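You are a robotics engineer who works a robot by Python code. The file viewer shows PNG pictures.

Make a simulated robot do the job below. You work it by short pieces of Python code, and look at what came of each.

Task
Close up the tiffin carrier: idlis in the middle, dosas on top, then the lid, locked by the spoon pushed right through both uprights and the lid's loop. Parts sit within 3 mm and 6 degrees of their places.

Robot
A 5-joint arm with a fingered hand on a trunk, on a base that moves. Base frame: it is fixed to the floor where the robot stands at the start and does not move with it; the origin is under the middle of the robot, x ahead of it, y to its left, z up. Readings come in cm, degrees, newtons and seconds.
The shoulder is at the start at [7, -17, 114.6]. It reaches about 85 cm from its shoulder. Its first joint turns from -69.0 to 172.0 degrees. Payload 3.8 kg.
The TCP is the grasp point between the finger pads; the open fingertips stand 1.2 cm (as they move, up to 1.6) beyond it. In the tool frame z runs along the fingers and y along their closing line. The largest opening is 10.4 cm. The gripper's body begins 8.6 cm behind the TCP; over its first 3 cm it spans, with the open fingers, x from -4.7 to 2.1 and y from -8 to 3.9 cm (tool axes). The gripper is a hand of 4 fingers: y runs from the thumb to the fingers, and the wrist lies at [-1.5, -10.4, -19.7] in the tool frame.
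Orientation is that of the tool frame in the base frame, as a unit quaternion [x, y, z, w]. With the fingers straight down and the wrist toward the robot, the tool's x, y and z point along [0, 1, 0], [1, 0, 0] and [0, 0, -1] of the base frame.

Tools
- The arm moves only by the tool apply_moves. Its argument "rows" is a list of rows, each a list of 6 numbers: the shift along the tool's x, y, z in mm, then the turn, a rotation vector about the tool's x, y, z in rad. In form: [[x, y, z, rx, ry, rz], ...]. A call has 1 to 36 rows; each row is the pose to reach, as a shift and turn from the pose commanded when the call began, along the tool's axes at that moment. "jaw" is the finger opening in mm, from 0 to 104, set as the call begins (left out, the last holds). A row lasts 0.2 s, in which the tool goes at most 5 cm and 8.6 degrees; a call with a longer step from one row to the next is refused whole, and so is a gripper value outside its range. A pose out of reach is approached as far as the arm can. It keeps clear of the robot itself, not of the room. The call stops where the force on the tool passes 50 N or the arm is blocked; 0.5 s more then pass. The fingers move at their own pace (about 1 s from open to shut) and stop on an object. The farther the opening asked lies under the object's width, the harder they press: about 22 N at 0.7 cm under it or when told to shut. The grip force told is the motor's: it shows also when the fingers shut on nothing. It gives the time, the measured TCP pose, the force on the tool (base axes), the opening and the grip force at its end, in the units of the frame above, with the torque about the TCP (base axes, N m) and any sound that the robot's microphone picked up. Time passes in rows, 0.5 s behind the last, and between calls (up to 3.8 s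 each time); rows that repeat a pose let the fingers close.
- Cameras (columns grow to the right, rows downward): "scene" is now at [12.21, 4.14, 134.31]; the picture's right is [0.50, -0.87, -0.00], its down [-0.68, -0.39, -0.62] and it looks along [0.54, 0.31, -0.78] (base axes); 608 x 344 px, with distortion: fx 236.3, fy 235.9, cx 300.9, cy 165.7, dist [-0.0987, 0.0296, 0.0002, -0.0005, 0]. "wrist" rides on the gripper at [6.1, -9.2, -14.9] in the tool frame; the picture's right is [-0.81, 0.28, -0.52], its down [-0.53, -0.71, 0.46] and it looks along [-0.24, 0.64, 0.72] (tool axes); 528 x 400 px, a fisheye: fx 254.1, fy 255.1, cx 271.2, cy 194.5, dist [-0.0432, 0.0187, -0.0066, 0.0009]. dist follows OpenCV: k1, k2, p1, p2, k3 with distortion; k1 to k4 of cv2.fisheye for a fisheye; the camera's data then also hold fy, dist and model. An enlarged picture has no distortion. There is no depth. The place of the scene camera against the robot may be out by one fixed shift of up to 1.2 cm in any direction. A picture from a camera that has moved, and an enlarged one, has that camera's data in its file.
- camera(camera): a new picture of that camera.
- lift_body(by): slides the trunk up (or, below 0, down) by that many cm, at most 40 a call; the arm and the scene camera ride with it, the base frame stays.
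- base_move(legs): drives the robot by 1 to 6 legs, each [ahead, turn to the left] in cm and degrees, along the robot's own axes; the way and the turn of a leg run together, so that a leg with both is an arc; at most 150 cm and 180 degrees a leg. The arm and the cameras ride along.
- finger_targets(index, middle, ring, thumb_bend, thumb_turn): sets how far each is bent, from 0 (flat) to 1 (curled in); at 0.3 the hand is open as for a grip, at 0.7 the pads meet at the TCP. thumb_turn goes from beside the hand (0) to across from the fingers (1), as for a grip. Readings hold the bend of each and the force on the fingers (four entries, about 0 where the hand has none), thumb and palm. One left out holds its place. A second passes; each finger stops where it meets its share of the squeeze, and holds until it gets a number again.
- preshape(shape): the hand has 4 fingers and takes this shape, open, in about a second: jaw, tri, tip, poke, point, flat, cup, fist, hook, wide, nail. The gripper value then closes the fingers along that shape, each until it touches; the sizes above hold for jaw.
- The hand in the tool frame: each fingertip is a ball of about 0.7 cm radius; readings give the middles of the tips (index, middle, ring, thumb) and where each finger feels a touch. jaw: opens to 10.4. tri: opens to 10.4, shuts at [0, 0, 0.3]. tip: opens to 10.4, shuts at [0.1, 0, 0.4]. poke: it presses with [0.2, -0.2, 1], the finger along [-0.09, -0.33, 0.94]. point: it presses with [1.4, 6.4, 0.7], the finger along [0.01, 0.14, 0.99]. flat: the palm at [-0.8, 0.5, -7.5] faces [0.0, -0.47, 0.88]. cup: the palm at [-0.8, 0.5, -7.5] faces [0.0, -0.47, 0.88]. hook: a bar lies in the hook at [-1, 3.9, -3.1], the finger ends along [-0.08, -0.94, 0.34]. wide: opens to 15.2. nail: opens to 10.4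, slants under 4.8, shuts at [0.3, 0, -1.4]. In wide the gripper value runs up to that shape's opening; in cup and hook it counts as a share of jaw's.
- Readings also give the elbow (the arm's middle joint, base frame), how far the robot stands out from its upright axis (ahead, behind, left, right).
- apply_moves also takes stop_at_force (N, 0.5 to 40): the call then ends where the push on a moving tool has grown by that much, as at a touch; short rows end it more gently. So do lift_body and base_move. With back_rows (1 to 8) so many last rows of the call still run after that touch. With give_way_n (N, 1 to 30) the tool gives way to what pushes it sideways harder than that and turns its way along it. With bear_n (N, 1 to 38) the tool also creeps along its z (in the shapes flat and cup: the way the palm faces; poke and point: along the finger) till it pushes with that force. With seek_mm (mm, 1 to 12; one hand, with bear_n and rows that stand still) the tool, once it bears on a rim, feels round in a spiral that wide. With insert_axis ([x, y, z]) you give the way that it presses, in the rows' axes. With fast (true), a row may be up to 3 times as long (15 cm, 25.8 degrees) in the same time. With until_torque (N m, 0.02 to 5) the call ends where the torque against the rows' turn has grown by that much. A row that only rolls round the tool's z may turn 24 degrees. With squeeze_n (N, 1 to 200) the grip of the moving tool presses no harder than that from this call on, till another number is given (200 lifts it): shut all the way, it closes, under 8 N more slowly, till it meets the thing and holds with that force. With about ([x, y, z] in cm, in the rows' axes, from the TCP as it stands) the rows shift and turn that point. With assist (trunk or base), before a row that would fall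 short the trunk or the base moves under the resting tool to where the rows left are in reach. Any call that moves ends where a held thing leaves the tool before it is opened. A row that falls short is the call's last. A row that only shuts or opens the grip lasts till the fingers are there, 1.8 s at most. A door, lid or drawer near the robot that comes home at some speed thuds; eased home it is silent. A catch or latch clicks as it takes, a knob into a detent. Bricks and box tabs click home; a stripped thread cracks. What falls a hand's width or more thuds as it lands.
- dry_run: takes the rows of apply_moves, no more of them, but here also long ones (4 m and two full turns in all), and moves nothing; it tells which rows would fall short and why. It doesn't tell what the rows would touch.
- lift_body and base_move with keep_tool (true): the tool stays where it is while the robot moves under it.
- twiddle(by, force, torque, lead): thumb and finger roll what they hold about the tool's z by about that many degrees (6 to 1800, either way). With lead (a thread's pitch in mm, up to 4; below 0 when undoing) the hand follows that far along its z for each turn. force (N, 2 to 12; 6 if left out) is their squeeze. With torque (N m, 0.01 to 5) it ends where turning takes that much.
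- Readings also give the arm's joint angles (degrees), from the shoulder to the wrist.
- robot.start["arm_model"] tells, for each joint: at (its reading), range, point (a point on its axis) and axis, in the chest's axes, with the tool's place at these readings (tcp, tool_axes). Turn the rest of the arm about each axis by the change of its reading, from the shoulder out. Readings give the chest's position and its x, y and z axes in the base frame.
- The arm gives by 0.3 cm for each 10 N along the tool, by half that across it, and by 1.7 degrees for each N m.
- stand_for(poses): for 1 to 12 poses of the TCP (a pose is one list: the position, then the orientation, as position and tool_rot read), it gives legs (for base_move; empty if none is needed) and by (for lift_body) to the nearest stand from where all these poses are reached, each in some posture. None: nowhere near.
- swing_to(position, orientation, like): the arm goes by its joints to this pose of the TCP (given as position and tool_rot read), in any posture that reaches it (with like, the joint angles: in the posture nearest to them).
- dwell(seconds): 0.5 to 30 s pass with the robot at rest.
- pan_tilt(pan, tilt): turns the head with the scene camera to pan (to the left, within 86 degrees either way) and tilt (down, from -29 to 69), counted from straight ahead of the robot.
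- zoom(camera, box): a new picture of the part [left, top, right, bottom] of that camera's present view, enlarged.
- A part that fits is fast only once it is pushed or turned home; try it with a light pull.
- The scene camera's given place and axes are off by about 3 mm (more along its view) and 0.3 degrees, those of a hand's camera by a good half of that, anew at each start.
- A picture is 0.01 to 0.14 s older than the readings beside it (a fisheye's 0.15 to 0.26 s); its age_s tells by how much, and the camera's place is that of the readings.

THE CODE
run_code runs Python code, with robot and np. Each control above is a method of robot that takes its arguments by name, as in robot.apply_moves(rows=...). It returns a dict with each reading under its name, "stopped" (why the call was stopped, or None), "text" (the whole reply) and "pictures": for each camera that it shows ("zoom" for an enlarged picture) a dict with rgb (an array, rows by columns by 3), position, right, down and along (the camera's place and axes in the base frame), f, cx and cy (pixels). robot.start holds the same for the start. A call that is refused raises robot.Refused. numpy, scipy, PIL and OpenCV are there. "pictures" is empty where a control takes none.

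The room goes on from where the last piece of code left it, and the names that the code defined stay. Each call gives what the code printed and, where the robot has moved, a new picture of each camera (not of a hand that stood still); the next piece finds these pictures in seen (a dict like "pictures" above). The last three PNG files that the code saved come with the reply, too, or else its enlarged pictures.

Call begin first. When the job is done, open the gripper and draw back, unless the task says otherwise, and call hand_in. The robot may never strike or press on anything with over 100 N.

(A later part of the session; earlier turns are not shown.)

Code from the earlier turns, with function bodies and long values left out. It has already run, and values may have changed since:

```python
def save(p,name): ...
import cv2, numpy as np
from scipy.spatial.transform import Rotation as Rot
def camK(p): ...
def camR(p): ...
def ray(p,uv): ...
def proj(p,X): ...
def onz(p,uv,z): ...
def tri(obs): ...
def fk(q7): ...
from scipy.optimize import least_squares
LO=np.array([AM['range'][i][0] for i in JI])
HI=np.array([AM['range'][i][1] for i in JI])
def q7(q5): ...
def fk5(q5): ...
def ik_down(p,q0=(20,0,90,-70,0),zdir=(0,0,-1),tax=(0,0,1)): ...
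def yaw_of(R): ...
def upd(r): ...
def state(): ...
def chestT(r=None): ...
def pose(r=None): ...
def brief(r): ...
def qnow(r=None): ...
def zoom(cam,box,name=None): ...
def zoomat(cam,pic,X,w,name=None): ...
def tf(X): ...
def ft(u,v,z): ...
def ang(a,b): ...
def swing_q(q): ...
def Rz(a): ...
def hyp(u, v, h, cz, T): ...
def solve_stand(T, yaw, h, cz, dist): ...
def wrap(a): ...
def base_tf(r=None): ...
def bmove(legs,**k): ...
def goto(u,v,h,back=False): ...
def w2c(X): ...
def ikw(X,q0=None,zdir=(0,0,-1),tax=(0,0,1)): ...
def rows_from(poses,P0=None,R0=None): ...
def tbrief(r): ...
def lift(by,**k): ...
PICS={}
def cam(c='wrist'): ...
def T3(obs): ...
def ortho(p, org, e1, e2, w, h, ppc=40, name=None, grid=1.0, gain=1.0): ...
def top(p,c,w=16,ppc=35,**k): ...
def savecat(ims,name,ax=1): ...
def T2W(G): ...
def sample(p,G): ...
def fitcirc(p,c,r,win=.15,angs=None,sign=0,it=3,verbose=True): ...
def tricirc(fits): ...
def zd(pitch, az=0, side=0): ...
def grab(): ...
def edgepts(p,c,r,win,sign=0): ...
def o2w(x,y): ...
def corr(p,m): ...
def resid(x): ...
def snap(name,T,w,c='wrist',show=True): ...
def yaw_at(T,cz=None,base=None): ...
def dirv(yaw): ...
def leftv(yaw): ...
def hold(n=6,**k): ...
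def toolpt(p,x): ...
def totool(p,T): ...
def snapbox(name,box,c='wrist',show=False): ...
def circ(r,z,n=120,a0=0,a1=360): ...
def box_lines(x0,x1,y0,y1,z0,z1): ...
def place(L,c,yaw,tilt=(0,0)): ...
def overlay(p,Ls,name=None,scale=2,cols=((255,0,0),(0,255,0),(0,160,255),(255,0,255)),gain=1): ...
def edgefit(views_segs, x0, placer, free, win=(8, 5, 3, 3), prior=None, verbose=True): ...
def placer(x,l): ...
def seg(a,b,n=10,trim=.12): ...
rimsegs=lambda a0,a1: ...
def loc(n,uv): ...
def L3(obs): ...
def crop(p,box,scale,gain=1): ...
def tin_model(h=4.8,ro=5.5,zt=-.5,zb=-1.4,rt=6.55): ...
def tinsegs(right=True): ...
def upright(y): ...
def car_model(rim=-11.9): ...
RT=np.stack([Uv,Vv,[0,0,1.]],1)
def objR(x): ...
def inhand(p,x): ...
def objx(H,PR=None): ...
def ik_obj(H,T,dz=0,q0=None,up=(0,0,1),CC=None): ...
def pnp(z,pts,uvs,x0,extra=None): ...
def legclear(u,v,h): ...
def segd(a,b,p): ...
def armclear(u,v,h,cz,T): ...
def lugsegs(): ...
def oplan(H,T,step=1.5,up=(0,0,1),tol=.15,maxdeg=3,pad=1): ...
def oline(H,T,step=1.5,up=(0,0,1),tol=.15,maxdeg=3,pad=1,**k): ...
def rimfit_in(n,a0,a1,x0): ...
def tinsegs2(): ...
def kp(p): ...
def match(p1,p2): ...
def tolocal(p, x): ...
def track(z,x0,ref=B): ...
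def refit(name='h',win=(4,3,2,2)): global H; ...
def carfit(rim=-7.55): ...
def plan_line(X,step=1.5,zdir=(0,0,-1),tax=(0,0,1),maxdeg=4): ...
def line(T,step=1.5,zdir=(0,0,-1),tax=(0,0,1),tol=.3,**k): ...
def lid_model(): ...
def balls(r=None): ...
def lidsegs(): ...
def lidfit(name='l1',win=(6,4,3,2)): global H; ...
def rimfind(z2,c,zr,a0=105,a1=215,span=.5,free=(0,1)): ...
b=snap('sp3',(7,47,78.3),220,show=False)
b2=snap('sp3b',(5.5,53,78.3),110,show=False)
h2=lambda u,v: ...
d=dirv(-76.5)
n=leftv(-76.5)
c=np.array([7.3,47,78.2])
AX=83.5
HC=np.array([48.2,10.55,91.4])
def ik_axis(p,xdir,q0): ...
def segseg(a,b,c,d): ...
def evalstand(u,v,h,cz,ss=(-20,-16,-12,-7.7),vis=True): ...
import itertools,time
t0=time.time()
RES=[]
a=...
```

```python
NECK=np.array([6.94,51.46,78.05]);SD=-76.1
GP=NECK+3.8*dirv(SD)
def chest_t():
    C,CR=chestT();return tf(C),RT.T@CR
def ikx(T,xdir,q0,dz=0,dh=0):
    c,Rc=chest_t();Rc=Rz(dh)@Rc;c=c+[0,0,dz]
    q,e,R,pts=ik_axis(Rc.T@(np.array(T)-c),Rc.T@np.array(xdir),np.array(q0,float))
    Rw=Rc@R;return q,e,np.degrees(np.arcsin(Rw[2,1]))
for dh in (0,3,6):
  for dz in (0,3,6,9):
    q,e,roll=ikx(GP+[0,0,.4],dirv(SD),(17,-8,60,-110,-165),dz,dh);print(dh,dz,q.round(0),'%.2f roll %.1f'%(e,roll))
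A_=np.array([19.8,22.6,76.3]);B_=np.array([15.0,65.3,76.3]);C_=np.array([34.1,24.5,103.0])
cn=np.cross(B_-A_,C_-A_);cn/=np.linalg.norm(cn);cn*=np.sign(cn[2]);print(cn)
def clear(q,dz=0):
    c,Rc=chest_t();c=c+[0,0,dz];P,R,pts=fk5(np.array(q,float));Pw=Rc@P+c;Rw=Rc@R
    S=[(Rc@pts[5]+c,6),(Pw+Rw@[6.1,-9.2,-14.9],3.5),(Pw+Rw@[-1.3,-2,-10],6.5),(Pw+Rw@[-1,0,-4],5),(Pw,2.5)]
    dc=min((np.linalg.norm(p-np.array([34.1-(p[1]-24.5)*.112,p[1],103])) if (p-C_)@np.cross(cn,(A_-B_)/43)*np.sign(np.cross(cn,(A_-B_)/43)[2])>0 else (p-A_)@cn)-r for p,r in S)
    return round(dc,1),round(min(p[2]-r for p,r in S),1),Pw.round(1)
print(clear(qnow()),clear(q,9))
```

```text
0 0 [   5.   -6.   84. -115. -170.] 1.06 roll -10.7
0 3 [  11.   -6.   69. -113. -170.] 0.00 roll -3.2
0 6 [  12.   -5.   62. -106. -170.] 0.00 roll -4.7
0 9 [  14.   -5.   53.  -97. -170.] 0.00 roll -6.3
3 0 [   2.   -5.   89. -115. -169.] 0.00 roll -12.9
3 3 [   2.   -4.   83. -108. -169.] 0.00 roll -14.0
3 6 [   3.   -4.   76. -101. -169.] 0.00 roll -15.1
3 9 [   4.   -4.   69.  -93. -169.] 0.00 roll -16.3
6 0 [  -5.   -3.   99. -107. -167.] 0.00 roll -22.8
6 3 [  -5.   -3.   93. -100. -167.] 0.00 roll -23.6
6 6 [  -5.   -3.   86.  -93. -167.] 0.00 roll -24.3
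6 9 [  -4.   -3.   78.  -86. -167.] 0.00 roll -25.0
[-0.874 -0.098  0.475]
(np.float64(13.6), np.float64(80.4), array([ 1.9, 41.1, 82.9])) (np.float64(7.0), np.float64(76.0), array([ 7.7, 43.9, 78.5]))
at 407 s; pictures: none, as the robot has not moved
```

```python
r=lift(12)
r=bmove([[-10,0]])
r=goto(-28.2,43.0,23.3)
for dz in (-10,-8,-6):
    q,e,roll=ikx(GP+[0,0,.4],dirv(SD),(17,-8,60,-110,-165),dz);print(dz,q.round(0),'%.2f roll %.1f'%(e,roll))
def jpath(qs,deg=6):
    out=[];q0=qnow()
    for q1 in qs:
        q1=np.array(q1,float);P0,R0,_=fk5(q0);P1,R1,_=fk5(q1)
        n=int(np.ceil(max(abs(q1-q0).max(),np.degrees(Rot.from_matrix(R0.T@R1).magnitude()),np.linalg.norm(P1-P0)*2.5)/deg))
        out+=[q0+(q1-q0)*i/n for i in range(1,n+1)];q0=q1
    return out
WP=[(-22,-2,112,-95,0),(-22,-2,112,-95,-165)]
for q in jpath(WP,20): print(q.round(0),clear(q))
```

```text
t 408.9 T [ 1.91  41.034 94.94 ] yaw 19.8 tilt 0.2 F [-0.1, -0.5, -0.6] M [-0.01, 0.01, 0.0] gap 4.97 gf 0.0 q [-38.8, 3.0, 124.4, -48.7, 4.1] cz 148.02 elb [-33.  25. 120.] stop None
t 410.5 P [23.72 13.25 95.1 ] yaw 72.8 tilt 0.2 F [0.2, 1.0, -0.2] M [0.02, -0.03, -0.01] gap 4.97 gf 0.0 q [-38.9, 3.0, 124.5, -48.7, 4.1] base [0.58, -7.73, 74.2] chestz 148.07 stop None
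   base(table) [-38.24  43.06  21.4 ] chest [-38.282  43.256 148.07 ]
t 414.2 P [29.45 22.02 94.92] yaw 74.3 tilt 0.1 F [0.8, -0.5, -0.8] M [0.0, 0.0, 0.0] gap 4.97 gf 0.1 q [-38.9, 3.0, 124.5, -48.7, 4.1] base [6.82, 0.55, 76.0] chestz 148.01 stop None
   base(table) [-27.88  43.09  23.2 ] chest [-28.086  43.287 148.01 ]
-10 [  13.   -8.   67. -115. -166.] 0.17 roll -1.3
-8 [  14.   -8.   62. -111. -167.] 0.00 roll -1.6
-6 [  15.   -8.   56. -105. -167.] 0.00 roll -2.7
[-33.   1. 120. -64.   3.] (np.float64(18.4), np.float64(89.4), array([ 0.7, 38. , 91.9]))
[-28.  -0. 116. -80.   1.] (np.float64(19.0), np.float64(88.1), array([-1.8, 38. , 90.6]))
[-22.  -2. 112. -95.   0.] (np.float64(19.3), np.float64(88.4), array([-4.3, 38.4, 90.9]))
[-22.  -2. 112. -95. -18.] (np.float64(19.5), np.float64(88.4), array([-4.2, 37.2, 90.9]))
[-22.  -2. 112. -95. -37.] (np.float64(19.7), np.float64(88.3), array([-3.6, 36.1, 90.8]))
[-22.  -2. 112. -95. -55.] (np.float64(20.0), np.float64(88.3), array([-2.7, 35.3, 90.8]))
[-22.  -2. 112. -95. -73.] (np.float64(19.7), np.float64(88.2), array([-1.7, 34.7, 90.7]))
[-22.  -2. 112. -95. -92.] (np.float64(19.4), np.float64(88.0), array([-0.4, 34.5, 90.5]))
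[ -22.   -2.  112.  -95. -110.] (np.float64(19.0), np.float64(87.9), array([ 0.7, 34.8, 90.4]))
[ -22.   -2.  112.  -95. -128.] (np.float64(18.6), np.float64(87.8), array([ 1.8, 35.3, 90.3]))
[ -22.   -2.  112.  -95. -147.] (np.float64(17.8), np.float64(87.7), array([ 2.7, 36.2, 90.2]))
[ -22.   -2.  112.  -95. -165.] (np.float64(17.2), np.float64(87.7), array([ 3.2, 37.3, 90.2]))
at 414 s; pictures: scene, wrist
```

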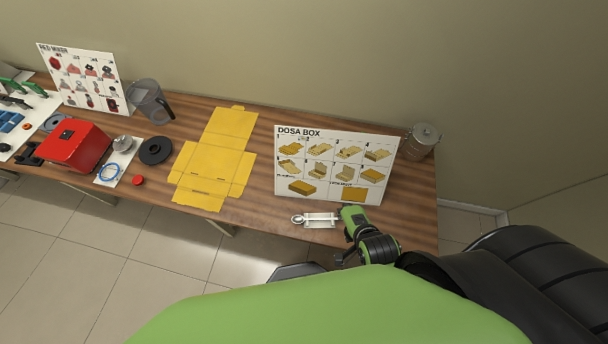

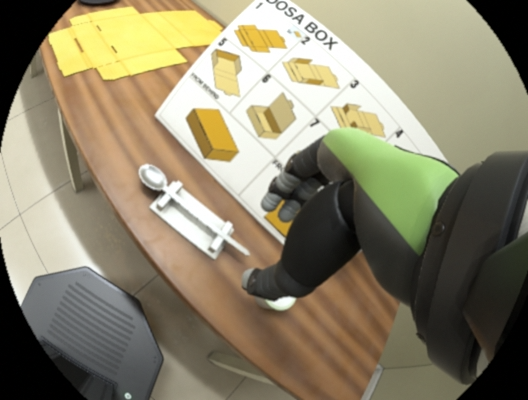

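```python
def jmove(qs,deg=6,**k):
    path=jpath(qs,deg)
    while path:
        chunk,path=path[:34],path[34:]
        P0,R0,_=fk5(qnow());ps=[fk5(q)[:2] for q in chunk];ps.append(ps[-1])
        r=upd(robot.apply_moves(rows=rows_from(ps,P0,R0),**k));tbrief(r)
        if any('out of reach' in kk for kk in r) or r['stopped']: raise RuntimeError('short')
    return r
qa,e,roll=ikx(GP+[0,0,8.4],dirv(SD),(17,-8,60,-110,-165),0)
WP=[(-12,-2,102,-95,0),(-12,-2,102,-95,-165),qa]
cl=[clear(q) for q in jpath(WP,6)];print(min(c[0] for c in cl),min(c[1] for c in cl),qa,roll)
r=jmove(WP[:2],deg=7,jaw=30)
r=jmove([qa],deg=4)
z=snapbox('p1',[130,130,370,370])
def spoon_model():
    # origin: neck, mid-plane; x toward the tip; z up
    a=np.linspace(0,2*np.pi,60)
    L=[np.array([(0,.4,zz),(14.75,.4,zz),(15.3,.1,zz),(15.3,-.1,zz),(14.75,-.4,zz),(0,-.4,zz)]) for zz in (.15,-.15)]
    return L+[np.c_[-2.35+2.4*np.cos(a),1.65*np.sin(a),np.full(60,.15)]]
overlay(z,[place(spoon_model(),NECK,SD),balls()],'a.png')
```

```text
7.9 83.2 [  14.203   -7.991   61.563 -110.539 -166.519] -1.6163665835897478
t 420.7 T [ 8.567 39.772 88.95 ] yaw -172.6 tilt 31.5 F [0.4, 0.4, -0.1] M [0.01, -0.01, 0.0] gap 3.09 gf 0.0 q [-11.8, -2.0, 101.7, -95.1, -165.3] cz 148.01 elb [-19.  30. 114.] stop None
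t 423.5 T [ 8.006 47.657 86.47 ] yaw -166.5 tilt 2.2 F [0.1, 0.0, 0.1] M [0.02, 0.02, 0.0] gap 3.09 gf 0.0 q [13.9, -8.0, 62.3, -110.5, -166.2] cz 148.01 elb [ -7.  39. 116.] stop None
at 423 s; pictures: scene, wrist, a.png
```

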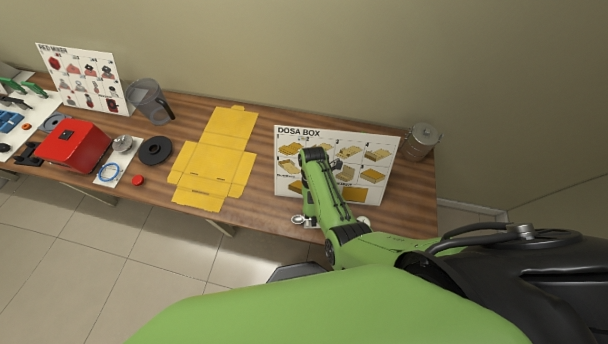

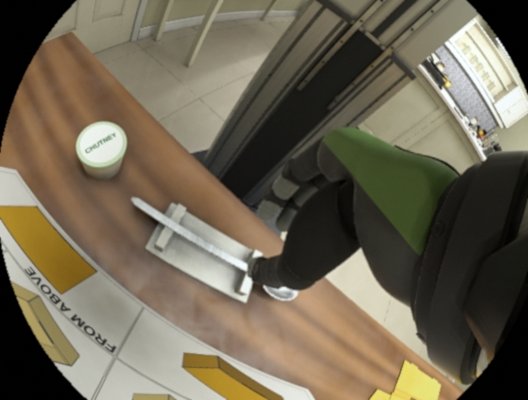

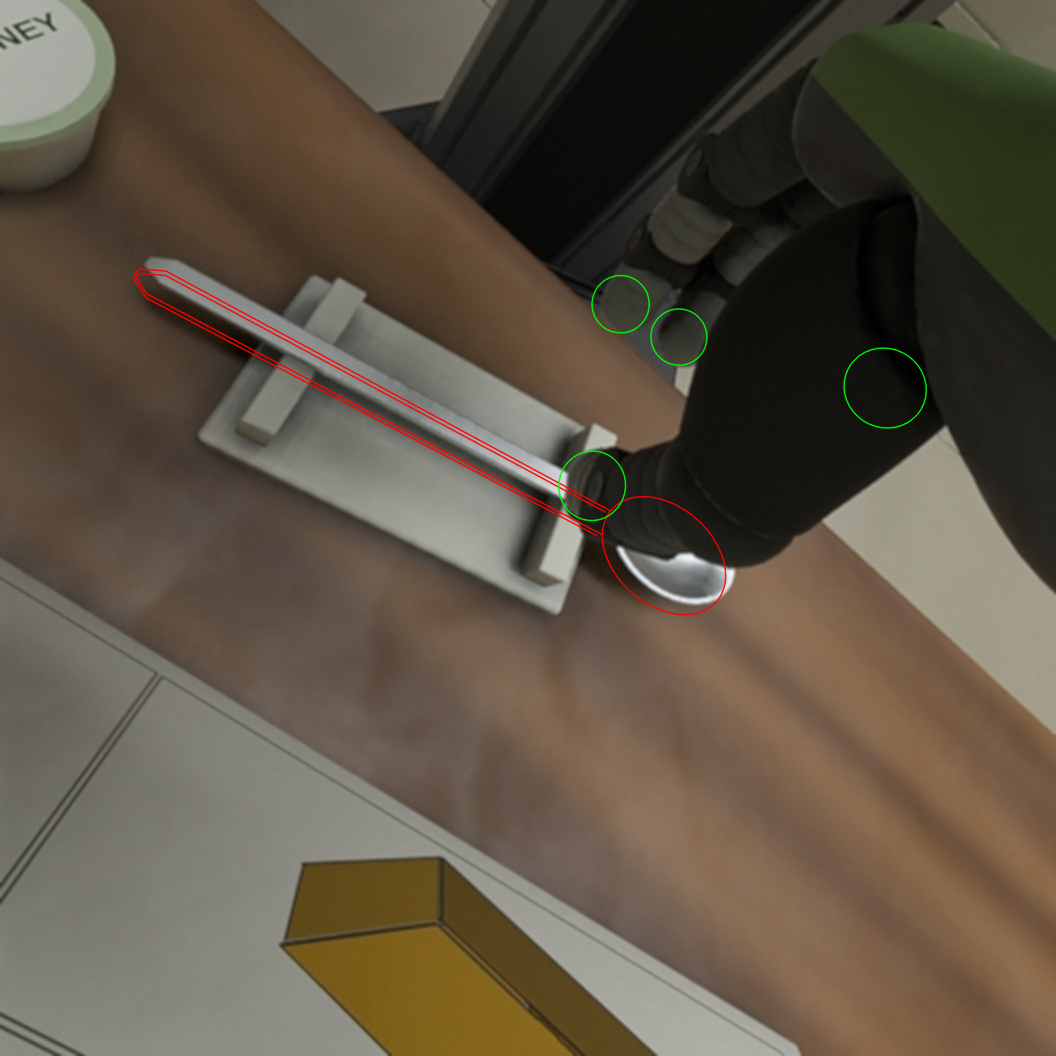

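```python
def barsegs(L=9.42):
    S=[]
    for x0 in (1.28,1.28+L):
        S+=[seg((x0-.5,2.5,-.15),(x0+.5,2.5,-.15),6,.2),seg((x0-.5,-2.5,-.15),(x0+.5,-2.5,-.15),6,.2)]
        for xx in (x0-.5,x0+.5): S+=[seg((xx,.9,-.15),(xx,2.5,-.15),8),seg((xx,-.9,-.15),(xx,-2.5,-.15),8)]
    return S
def rest_model(L=9.42): return box_lines(.78,1.78,-2.5,2.5,-1.45,-.15)+box_lines(.78+L,1.78+L,-2.5,2.5,-1.45,-.15)
xs2=edgefit([(PICS['sp2'],barsegs())],np.r_[NECK,SD,0,0],placer,range(4),win=(3,2,2))
xs3=edgefit([(PICS['sp3'],barsegs()[:6])],np.r_[NECK,SD,0,0],placer,range(3),win=(4,3,2))
z1=PICS['p1']
xs=edgefit([(z1,barsegs())],np.r_[NECK+[-.35,0,0],SD,0,0],placer,range(4),win=(5,3,2,2))
r=lift(-5)
z=snapbox('p2',[110,110,350,350])
xs=edgefit([(z,barsegs())],xs,placer,range(4),win=(7,5,3,2))
print(totool(z,xs[:3]))
overlay(z,[place(spoon_model(),xs[:3],xs[3]),place(rest_model(),xs[:3],xs[3])],'a.png',gain=1.4)
```

```text
fit [  6.882  51.473  78.153 -76.057   0.      0.   ] mad 0.24 n 88
fit [  6.974  51.422  78.032 -76.1     0.      0.   ] mad 0.12 n 44
fit [  6.531  51.636  78.227 -76.06    0.      0.   ] mad 0.25 n 85
t 424.7 T [ 8.    47.565 81.57 ] yaw -166.3 tilt 2.0 F [-0.8, 0.0, -0.7] M [0.0, 0.0, -0.01] gap 3.09 gf 0.2 q [14.0, -8.0, 62.0, -110.4, -166.2] cz 143.06 elb [ -7.  39. 111.] stop None
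fit [  6.538  51.551  78.231 -75.902   0.      0.   ] mad 0.32 n 75
[[-4.222  0.595  3.316]]
at 425 s; pictures: scene, wrist, a.png
```

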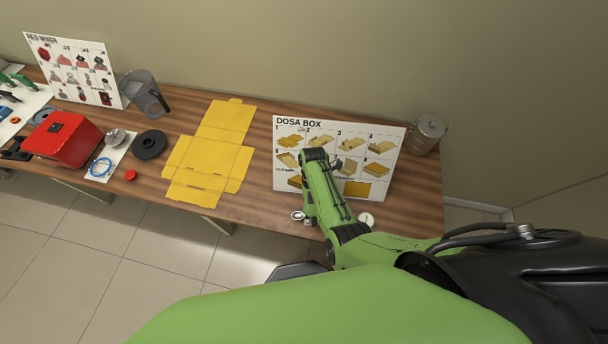

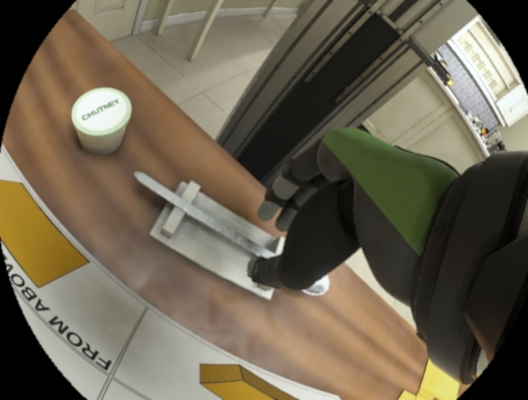

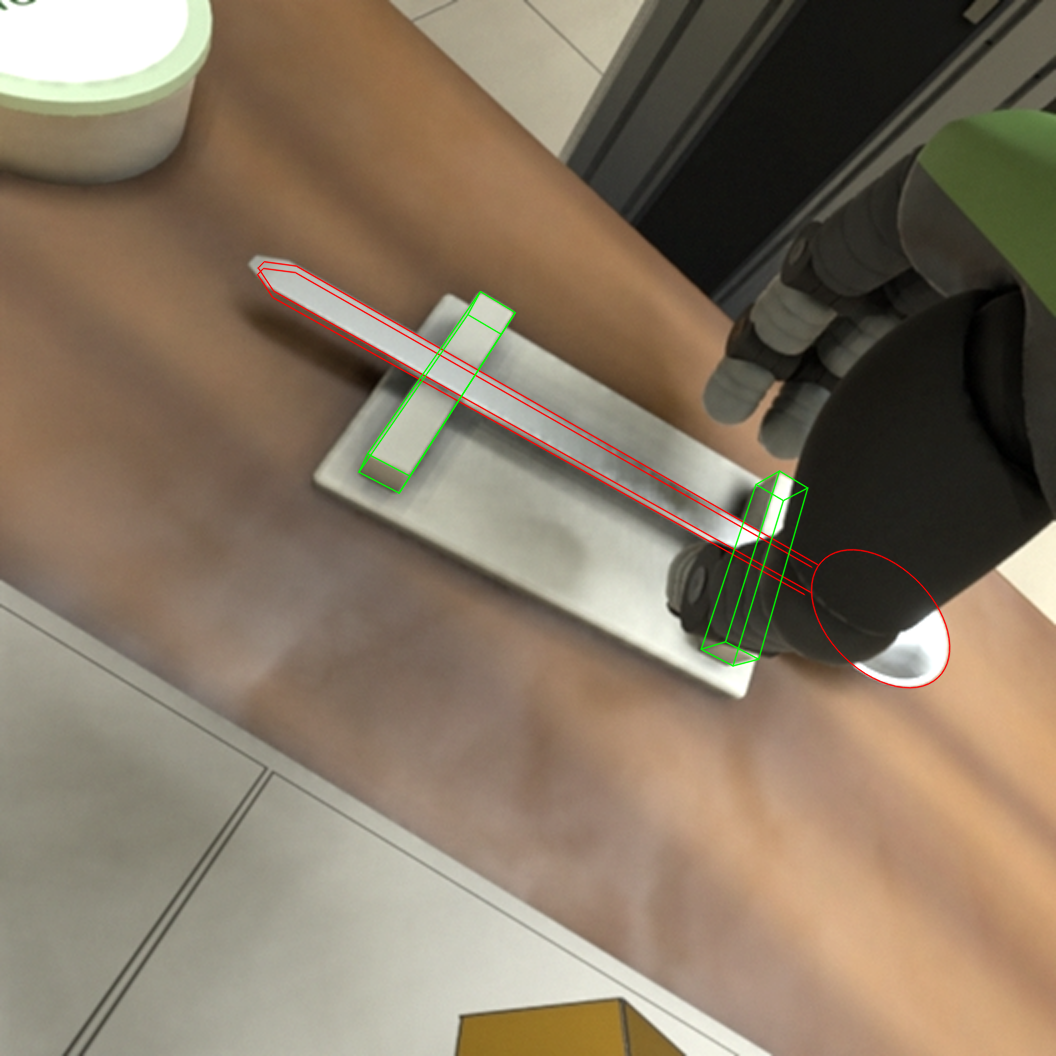

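```python
def spoon_model():
    a=np.linspace(0,2*np.pi,60)
    L=[np.array([(0,.4,zz),(14.9,.4,zz),(15.5,.1,zz),(15.5,-.1,zz),(14.9,-.4,zz),(0,-.4,zz)]) for zz in (.15,-.15)]
    return L+[np.c_[-2.35+2.4*np.cos(a),1.65*np.sin(a),np.full(60,.15)]]
def ik_sp(H,T,xdir,q0=None,dz=0,dh=0):
    C,CR=chestT();CR=Rz(dh)@CR;C=C+[0,0,dz];X=CR.T@(T2W(T)[0]-C);u=CR.T@RT@np.array(xdir,float);u/=np.linalg.norm(u)
    def res(q):
        P,R,_=fk5(q);return np.r_[P+R@H[0]-X,30*(R@H[1][:,0]-u)]
    s=least_squares(res,np.clip(qnow() if q0 is None else q0,LO+.01,HI-.01),bounds=(LO,HI))
    P,R,pts=fk5(s.x);PR=(CR@P+C,CR@R)
    return s.x,np.linalg.norm(s.fun),PR,objx(H,PR)
def spdir(H,PR=None):
    P,R=PR or pose();return RT.T@R@H[1][:,0]
def sline(H,T,xdir,step=.5,tol=.1,maxdeg=2,pad=2,**k):
    x0=objx(H);T=np.array(T,float);u0=spdir(H);u1=np.array(xdir,float);u1/=np.linalg.norm(u1)
    qs,e,PR0,x=ik_sp(H,x0[:3],u0);q,e,PR,x=ik_sp(H,T,u1)
    dang=np.degrees(Rot.from_matrix(PR0[1].T@PR[1]).magnitude())
    n=int(np.clip(np.ceil(max(np.linalg.norm(T-x0[:3])/step,dang/maxdeg)),1,36-pad));q=qs;ps=[]
    for i in range(1,n+1):
        s=i/n;q,e,PR,x=ik_sp(H,x0[:3]+(T-x0[:3])*s,u0*(1-s)+u1*s,q0=q)
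        if e>tol: raise RuntimeError(f'IK err {e:.2f} q {q}')
        ps.append(PR)
    r=upd(robot.apply_moves(rows=rows_from(ps+[ps[-1]]*pad,*PR0),**k));tbrief(r);print('   obj',objx(H));return r
HS=(np.array([-3.8,0,.4]),np.diag([1.,-1,-1]))   # spoon frame (origin at the neck) in the tool
r=sline(HS,xs[:3]+[0,0,1.4],dirv(xs[3]))
z=snapbox('p2',[100,100,340,340])
xs=edgefit([(z,barsegs())],xs,placer,range(4),win=(7,5,3,2))
print(totool(z,xs[:3]))
overlay(z,[place(spoon_model(),xs[:3],xs[3]),place(rest_model(),xs[:3],xs[3]),balls()],'a.png',gain=1.4)
```

```text
t 425.9 T [ 7.4   47.875 79.93 ] yaw -165.9 tilt 0.8 F [-0.1, 1.1, 0.2] M [0.02, 0.0, 0.0] gap 3.09 gf 0.1 q [15.7, -8.2, 55.7, -106.8, -166.3] cz 143.06 elb [ -6.  40. 112.] stop None
    mean force [-0.04, 0.18, -0.07]
   obj [  6.478  51.561  79.526 -75.869   0.832  -0.064]
fit [  6.463  51.595  78.12  -75.857   0.      0.   ] mad 0.27 n 68
[[-3.838  0.027  1.806]]
at 426 s; pictures: scene, wrist, a.png
```

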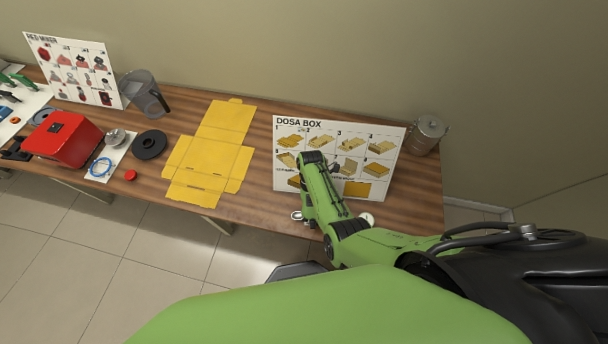

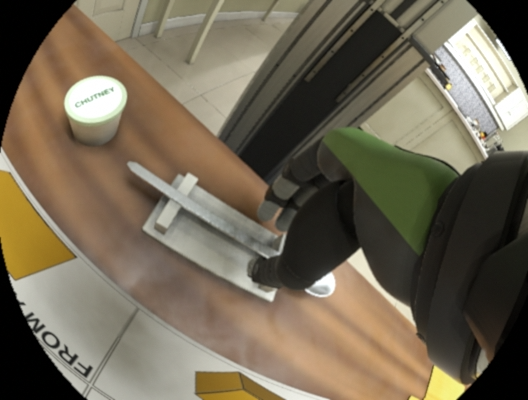

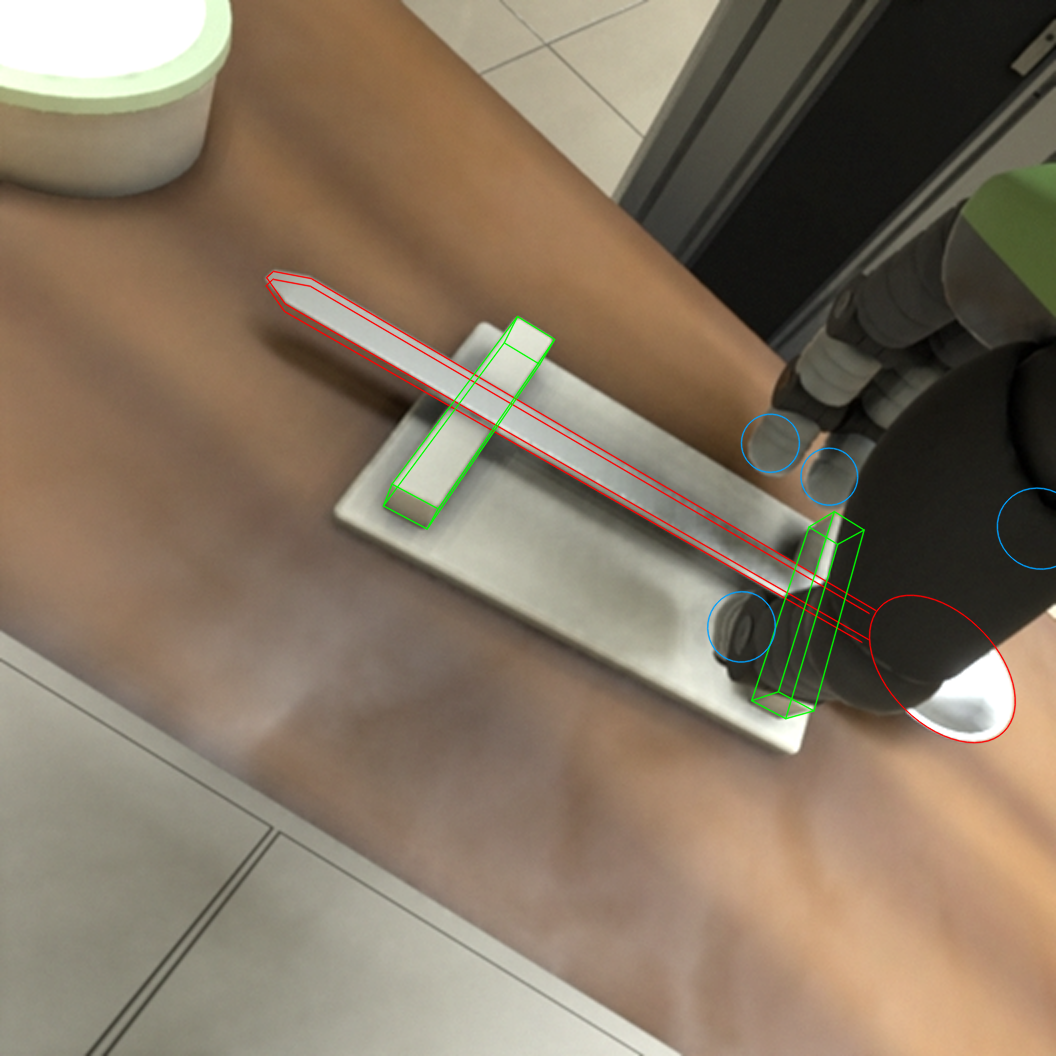

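```python
r=sline(HS,objx(HS)[:3]+[0.08,0,-1.27],dirv(xs[3]),step=.35,stop_at_force=3)
z=snapbox('p2',[100,100,340,340])
xs=edgefit([(z,barsegs())],xs,placer,range(4),win=(7,5,3,2))
print(totool(z,xs[:3]))
r=hold(10,jaw=0,squeeze_n=6)
z=snapbox('p3',[235,200,305,270])
overlay(z,[],'b.png',gain=1.6)
z=snapbox('p2',[100,100,340,340])
overlay(z,[place(spoon_model(),xs[:3],xs[3]),place(rest_model(),xs[:3],xs[3]),balls()],'a.png',gain=1.4)
```

```text
t 427.3 T [ 7.713 48.075 78.77 ] yaw -166.0 tilt 1.8 F [0.8, 0.4, -0.8] M [0.0, 0.0, -0.02] gap 3.09 gf 0.0 q [16.1, -8.0, 52.8, -103.4, -166.4] cz 143.06 elb [ -6.  40. 112.] stop None
    mean force [-0.11, -0.13, 0.34]
   obj [  6.804  51.765  78.371 -75.981   1.752   0.009]
fit [  6.207  51.457  77.648 -75.897   0.      0.   ] mad 0.24 n 63
[[-3.646  0.676  1.103]]
t 430.6 T [ 7.535 48.028 78.71 ] yaw -166.0 tilt 1.8 F [0.2, 0.8, -0.8] M [-0.01, 0.02, 0.03] gap 0.0 gf 2.7 q [16.2, -8.0, 52.5, -103.2, -166.4] cz 143.06 elb [ -6.  39. 112.] stop None
    mean force [0.16, 0.03, 0.06]
    touch [[0.77, 0.17, -1.34], None, None, [0.06, -0.31, -0.13]]
   ff [0.7, 0.1, 0.1, 0.0, 1.7, 0.0] tips [[0.88, 0.27, 0.49], [-0.78, 0.44, 0.46], [-2.47, -0.71, -5.54], [0.01, -0.72, 0.25]]
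at 431 s; pictures: scene, wrist, b.png, a.png
```

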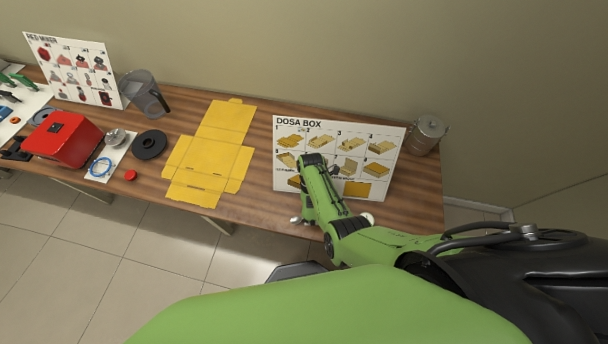

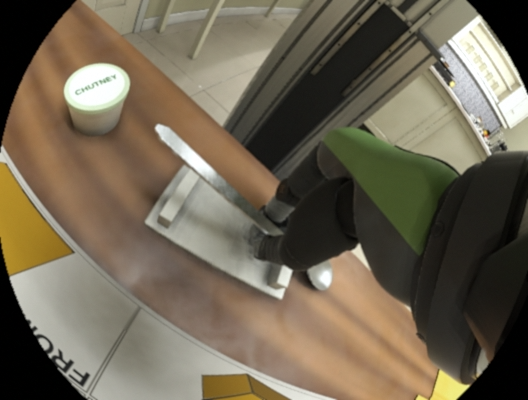

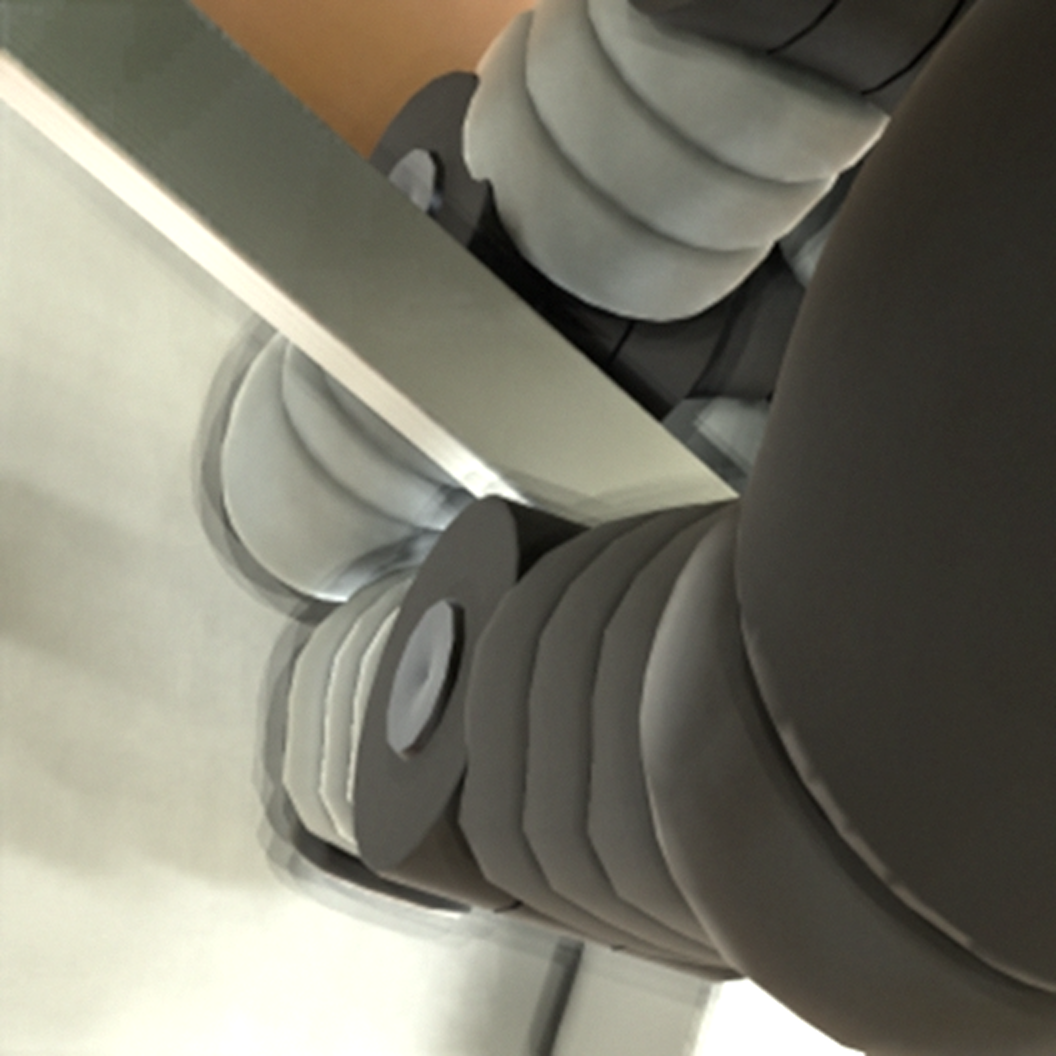

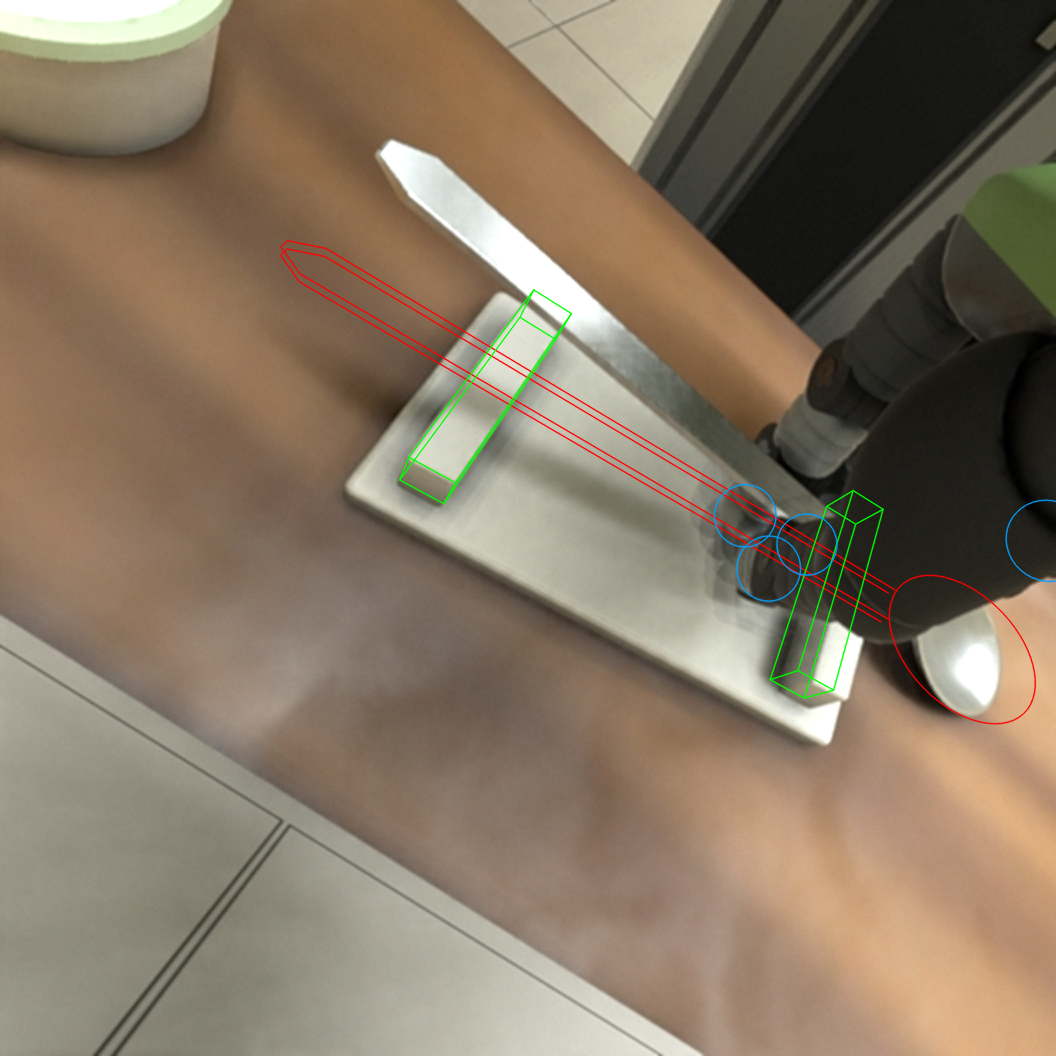

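```python
for j in (4,8,12,20):
    r=hold(3,jaw=j)
z=snapbox('p2',[100,100,340,340])
xs=np.array([6.65,51.7,78.15,-75.9,0,0])
overlay(z,[place(spoon_model(),xs[:3],xs[3]),place(rest_model(),xs[:3],xs[3]),balls()],'a.png',gain=1.4)
```

```text
t 432.0 T [ 7.521 48.03  78.71 ] yaw -166.0 tilt 1.8 F [0.3, -0.6, 0.0] M [0.04, 0.0, -0.05] gap 0.31 gf 0.0 q [16.2, -8.0, 52.5, -103.2, -166.4] cz 143.06 elb [ -6.  39. 112.] stop None
    mean force [-0.02, 0.0, -0.19]
   ff [0.0, 0.1, 0.0, 0.0, 0.1, 0.1] tips [[0.9, 1.0, 0.44], [-0.78, 0.83, 0.39], [-2.47, -0.71, -5.54], [0.01, -1.14, 0.3]]
t 433.0 T [ 7.521 48.03  78.71 ] yaw -166.0 tilt 1.8 F [-0.2, -0.6, 0.2] M [0.04, -0.03, 0.02] gap 0.62 gf 0.1 q [16.2, -8.0, 52.5, -103.2, -166.4] cz 143.06 elb [ -6.  39. 112.] stop None
    mean force [0.08, 0.13, -0.37]
   ff [0.0, 0.1, 0.1, 0.0, 0.0, 0.0] tips [[0.82, 1.15, 0.46], [-0.81, 1.2, 0.39], [-2.47, -0.71, -5.54], [0.06, -1.15, 0.27]]
t 434.0 T [ 7.521 48.03  78.71 ] yaw -166.0 tilt 1.8 F [-0.4, -0.4, -0.3] M [-0.02, -0.06, 0.0] gap 0.95 gf 0.1 q [16.2, -8.0, 52.5, -103.2, -166.4] cz 143.06 elb [ -6.  39. 112.] stop None
    mean force [0.04, 0.05, -0.12]
   ff [0.0, 0.0, 0.0, 0.1, 0.1, 0.1] tips [[0.92, 1.24, 0.44], [-0.82, 1.27, 0.41], [-2.47, -0.71, -5.54], [-0.14, -1.41, 0.34]]
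t 435.2 T [ 7.521 48.03  78.71 ] yaw -166.0 tilt 1.8 F [-0.3, -0.1, 0.1] M [-0.01, 0.0, -0.01] gap 1.73 gf 0.1 q [16.2, -8.0, 52.5, -103.2, -166.4] cz 143.06 elb [ -6.  39. 112.] stop None
    mean force [-0.26, 0.22, 0.12]
   ff [0.1, 0.0, 0.1, 0.0, 0.0, 0.1] tips [[0.91, 1.63, 0.44], [-0.77, 1.72, 0.39], [-2.47, -0.71, -5.54], [0.0, -1.75, 0.3]]
at 435 s; pictures: scene, wrist, a.png
```

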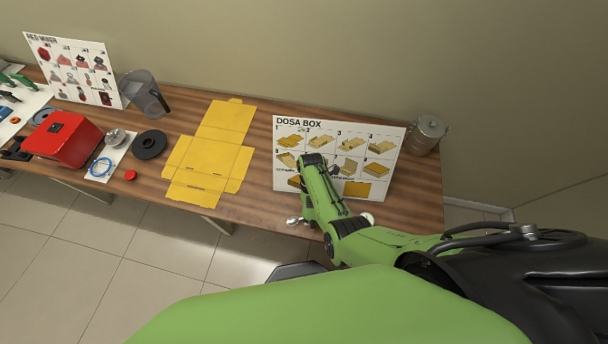

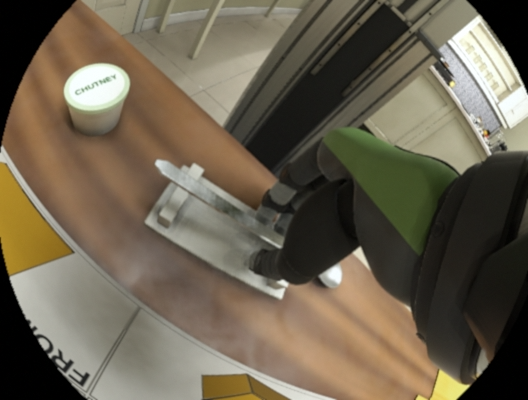

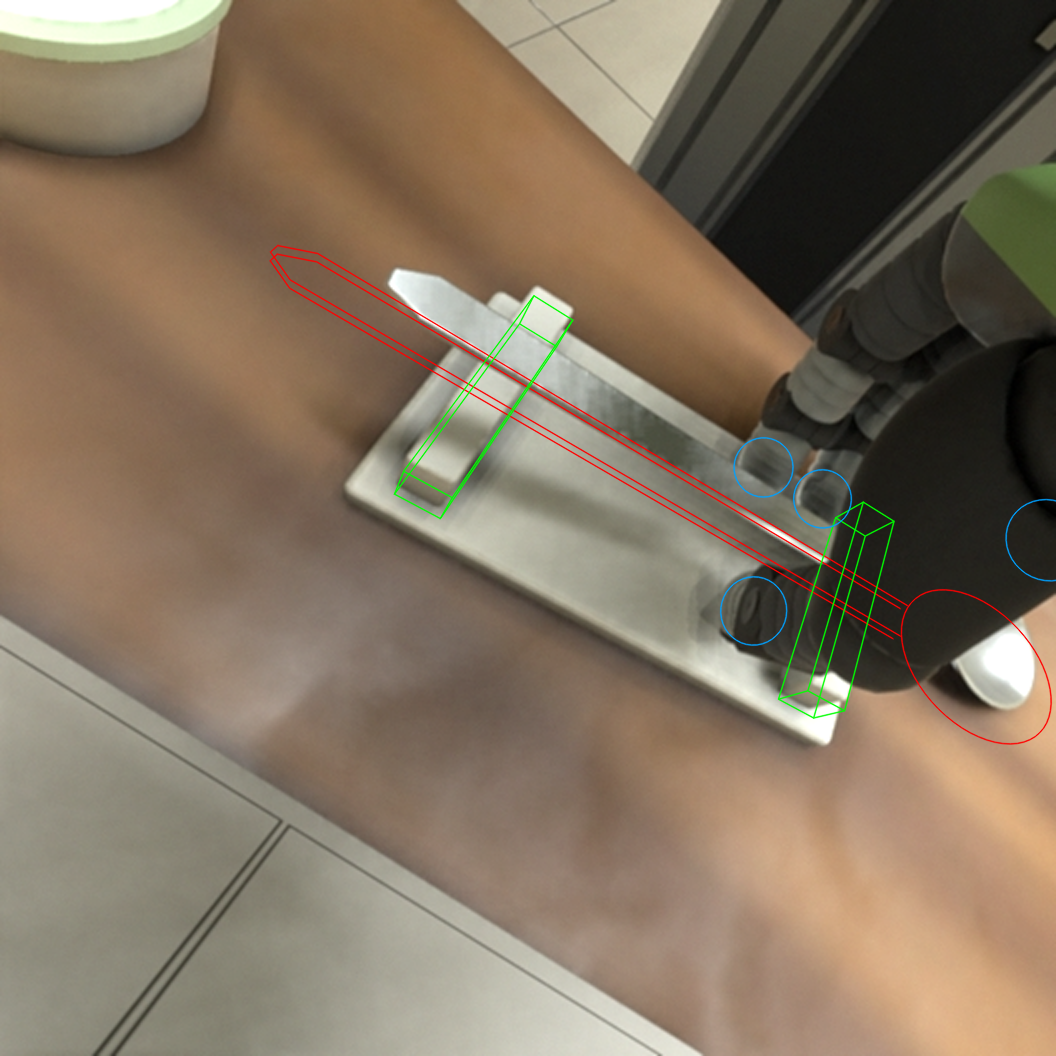

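```python
zA=snapbox('pA',[100,100,380,380]);PICS['pA_full']=cam()
r=hold(4,jaw=36)
r=lift(5.5)
z=snapbox('p4',[110,110,370,370])
overlay(z,[],'a.png',gain=1.3)
zs=snap('sp_s2',(7,52,78),70,c='scene')
```

```text
t 436.6 T [ 7.521 48.03  78.71 ] yaw -166.0 tilt 1.8 F [0.4, 0.2, -0.2] M [-0.02, -0.03, -0.03] gap 3.31 gf 0.1 q [16.2, -8.0, 52.5, -103.2, -166.4] cz 143.06 elb [ -6.  39. 112.] stop None
    mean force [0.02, 0.07, -0.02]
   ff [0.0, 0.1, 0.0, 0.0, 0.0, 0.1] tips [[0.88, 2.48, 0.44], [-0.78, 2.48, 0.41], [-2.47, -0.71, -5.54], [0.0, -2.59, 0.24]]
t 437.9 T [ 7.521 48.08  84.14 ] yaw -166.0 tilt 1.8 F [-0.6, 0.3, 0.1] M [0.0, -0.04, 0.0] gap 3.31 gf 0.0 q [16.0, -8.1, 53.3, -103.8, -166.4] cz 148.28 elb [ -5.  39. 117.] stop None
at 438 s; pictures: scene, wrist, a.png, sp_s2.png
```

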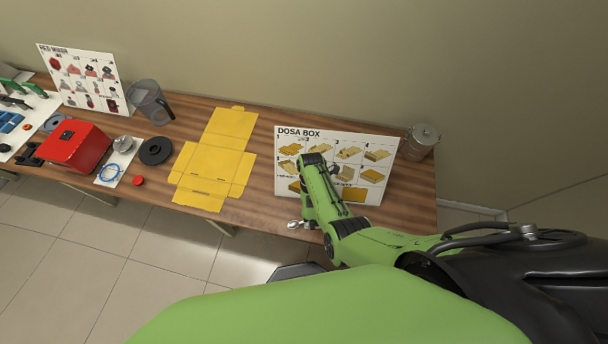

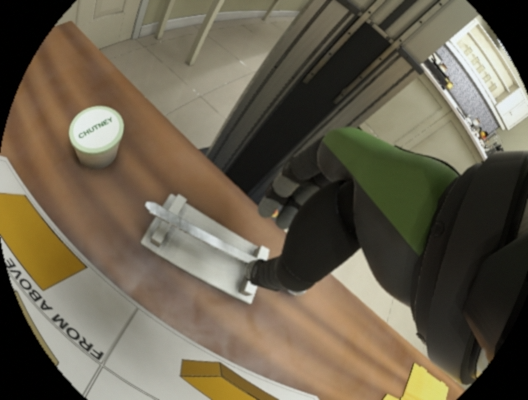

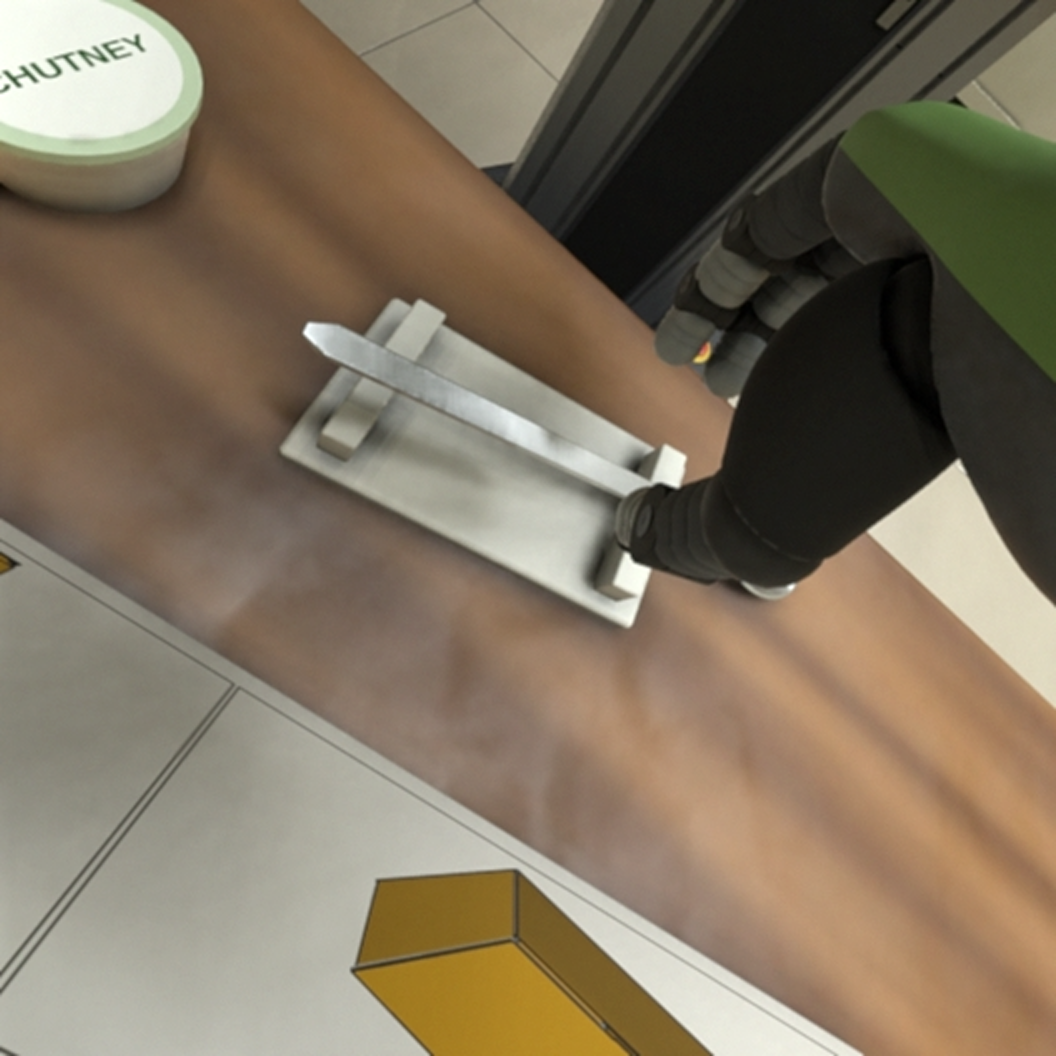

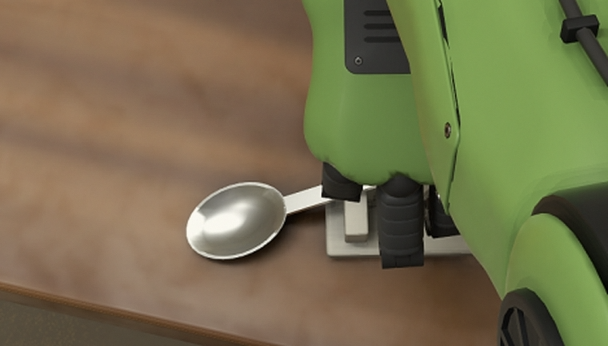

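```python
def pnp2(z,pts,uvs,x0,free,sc=2):
    x0=np.array(x0,float);free=list(free)
    def res(y):
        x=x0.copy();x[free]=y
        return (proj(z,T2W(placer(x,np.array(pts,float))))-(np.array(uvs,float)-(sc-1)/2)/sc).ravel()
    s=least_squares(res,x0[free]);x=x0.copy();x[free]=s.x;print('pnp',x,s.fun.round(1));return x
L=9.42
zf=PICS['p2']
xr=pnp2(zf,[(1.78+L,2.5,-.15),(.78+L,2.5,-.15),(1.78+L,-2.5,-.15),(.78+L,-2.5,-.15),(.78,2.5,-.15)],[(410,459),(451,482),(537,286),(574,308),(852,683)],xs,range(4))
print(totool(zf,xr[:3]))
zg=PICS['p4']
xr4=pnp2(zg,[(1.78+L,2.5,-.15),(.78+L,2.5,-.15),(1.78+L,-2.5,-.15),(.78+L,-2.5,-.15),(1.78,-2.5,-.15),(.78,-2.5,-.15),(1.78,2.5,-.15),(.78,2.5,-.15)],[(322,431),(353,449),(419,298),(446,315),(666,445),(687,457),(609,584),(636,597)],xs,range(4))
xr4=edgefit([(zg,barsegs())],xr4,placer,range(4),win=(3,2,2))
overlay(zg,[place(rest_model(),xr4[:3],xr4[3])],'a.png',gain=1.3)
overlay(zf,[place(rest_model(),xr[:3],xr[3])],'b.png',gain=1.3)
```

```text
pnp [  6.148  51.467  78.177 -74.468   0.      0.   ] [-0.1 -0.4  3.8  0.8 -2.  -1.5 -0.9 -0.7 -1.3  1.7]
[[-3.667  0.516  0.518]]
pnp [  6.7    51.648  78.198 -76.367   0.      0.   ] [-0.8  0.   0.6 -0.   0.1 -0.1  0.7 -0.1 -1.4 -0.7 -0.2  0.3  0.4 -0.1  0.5  0.6]
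fit [  6.689  51.654  78.324 -76.002   0.      0.   ] mad 0.24 n 86
at 438 s; pictures: a.png, b.png
```

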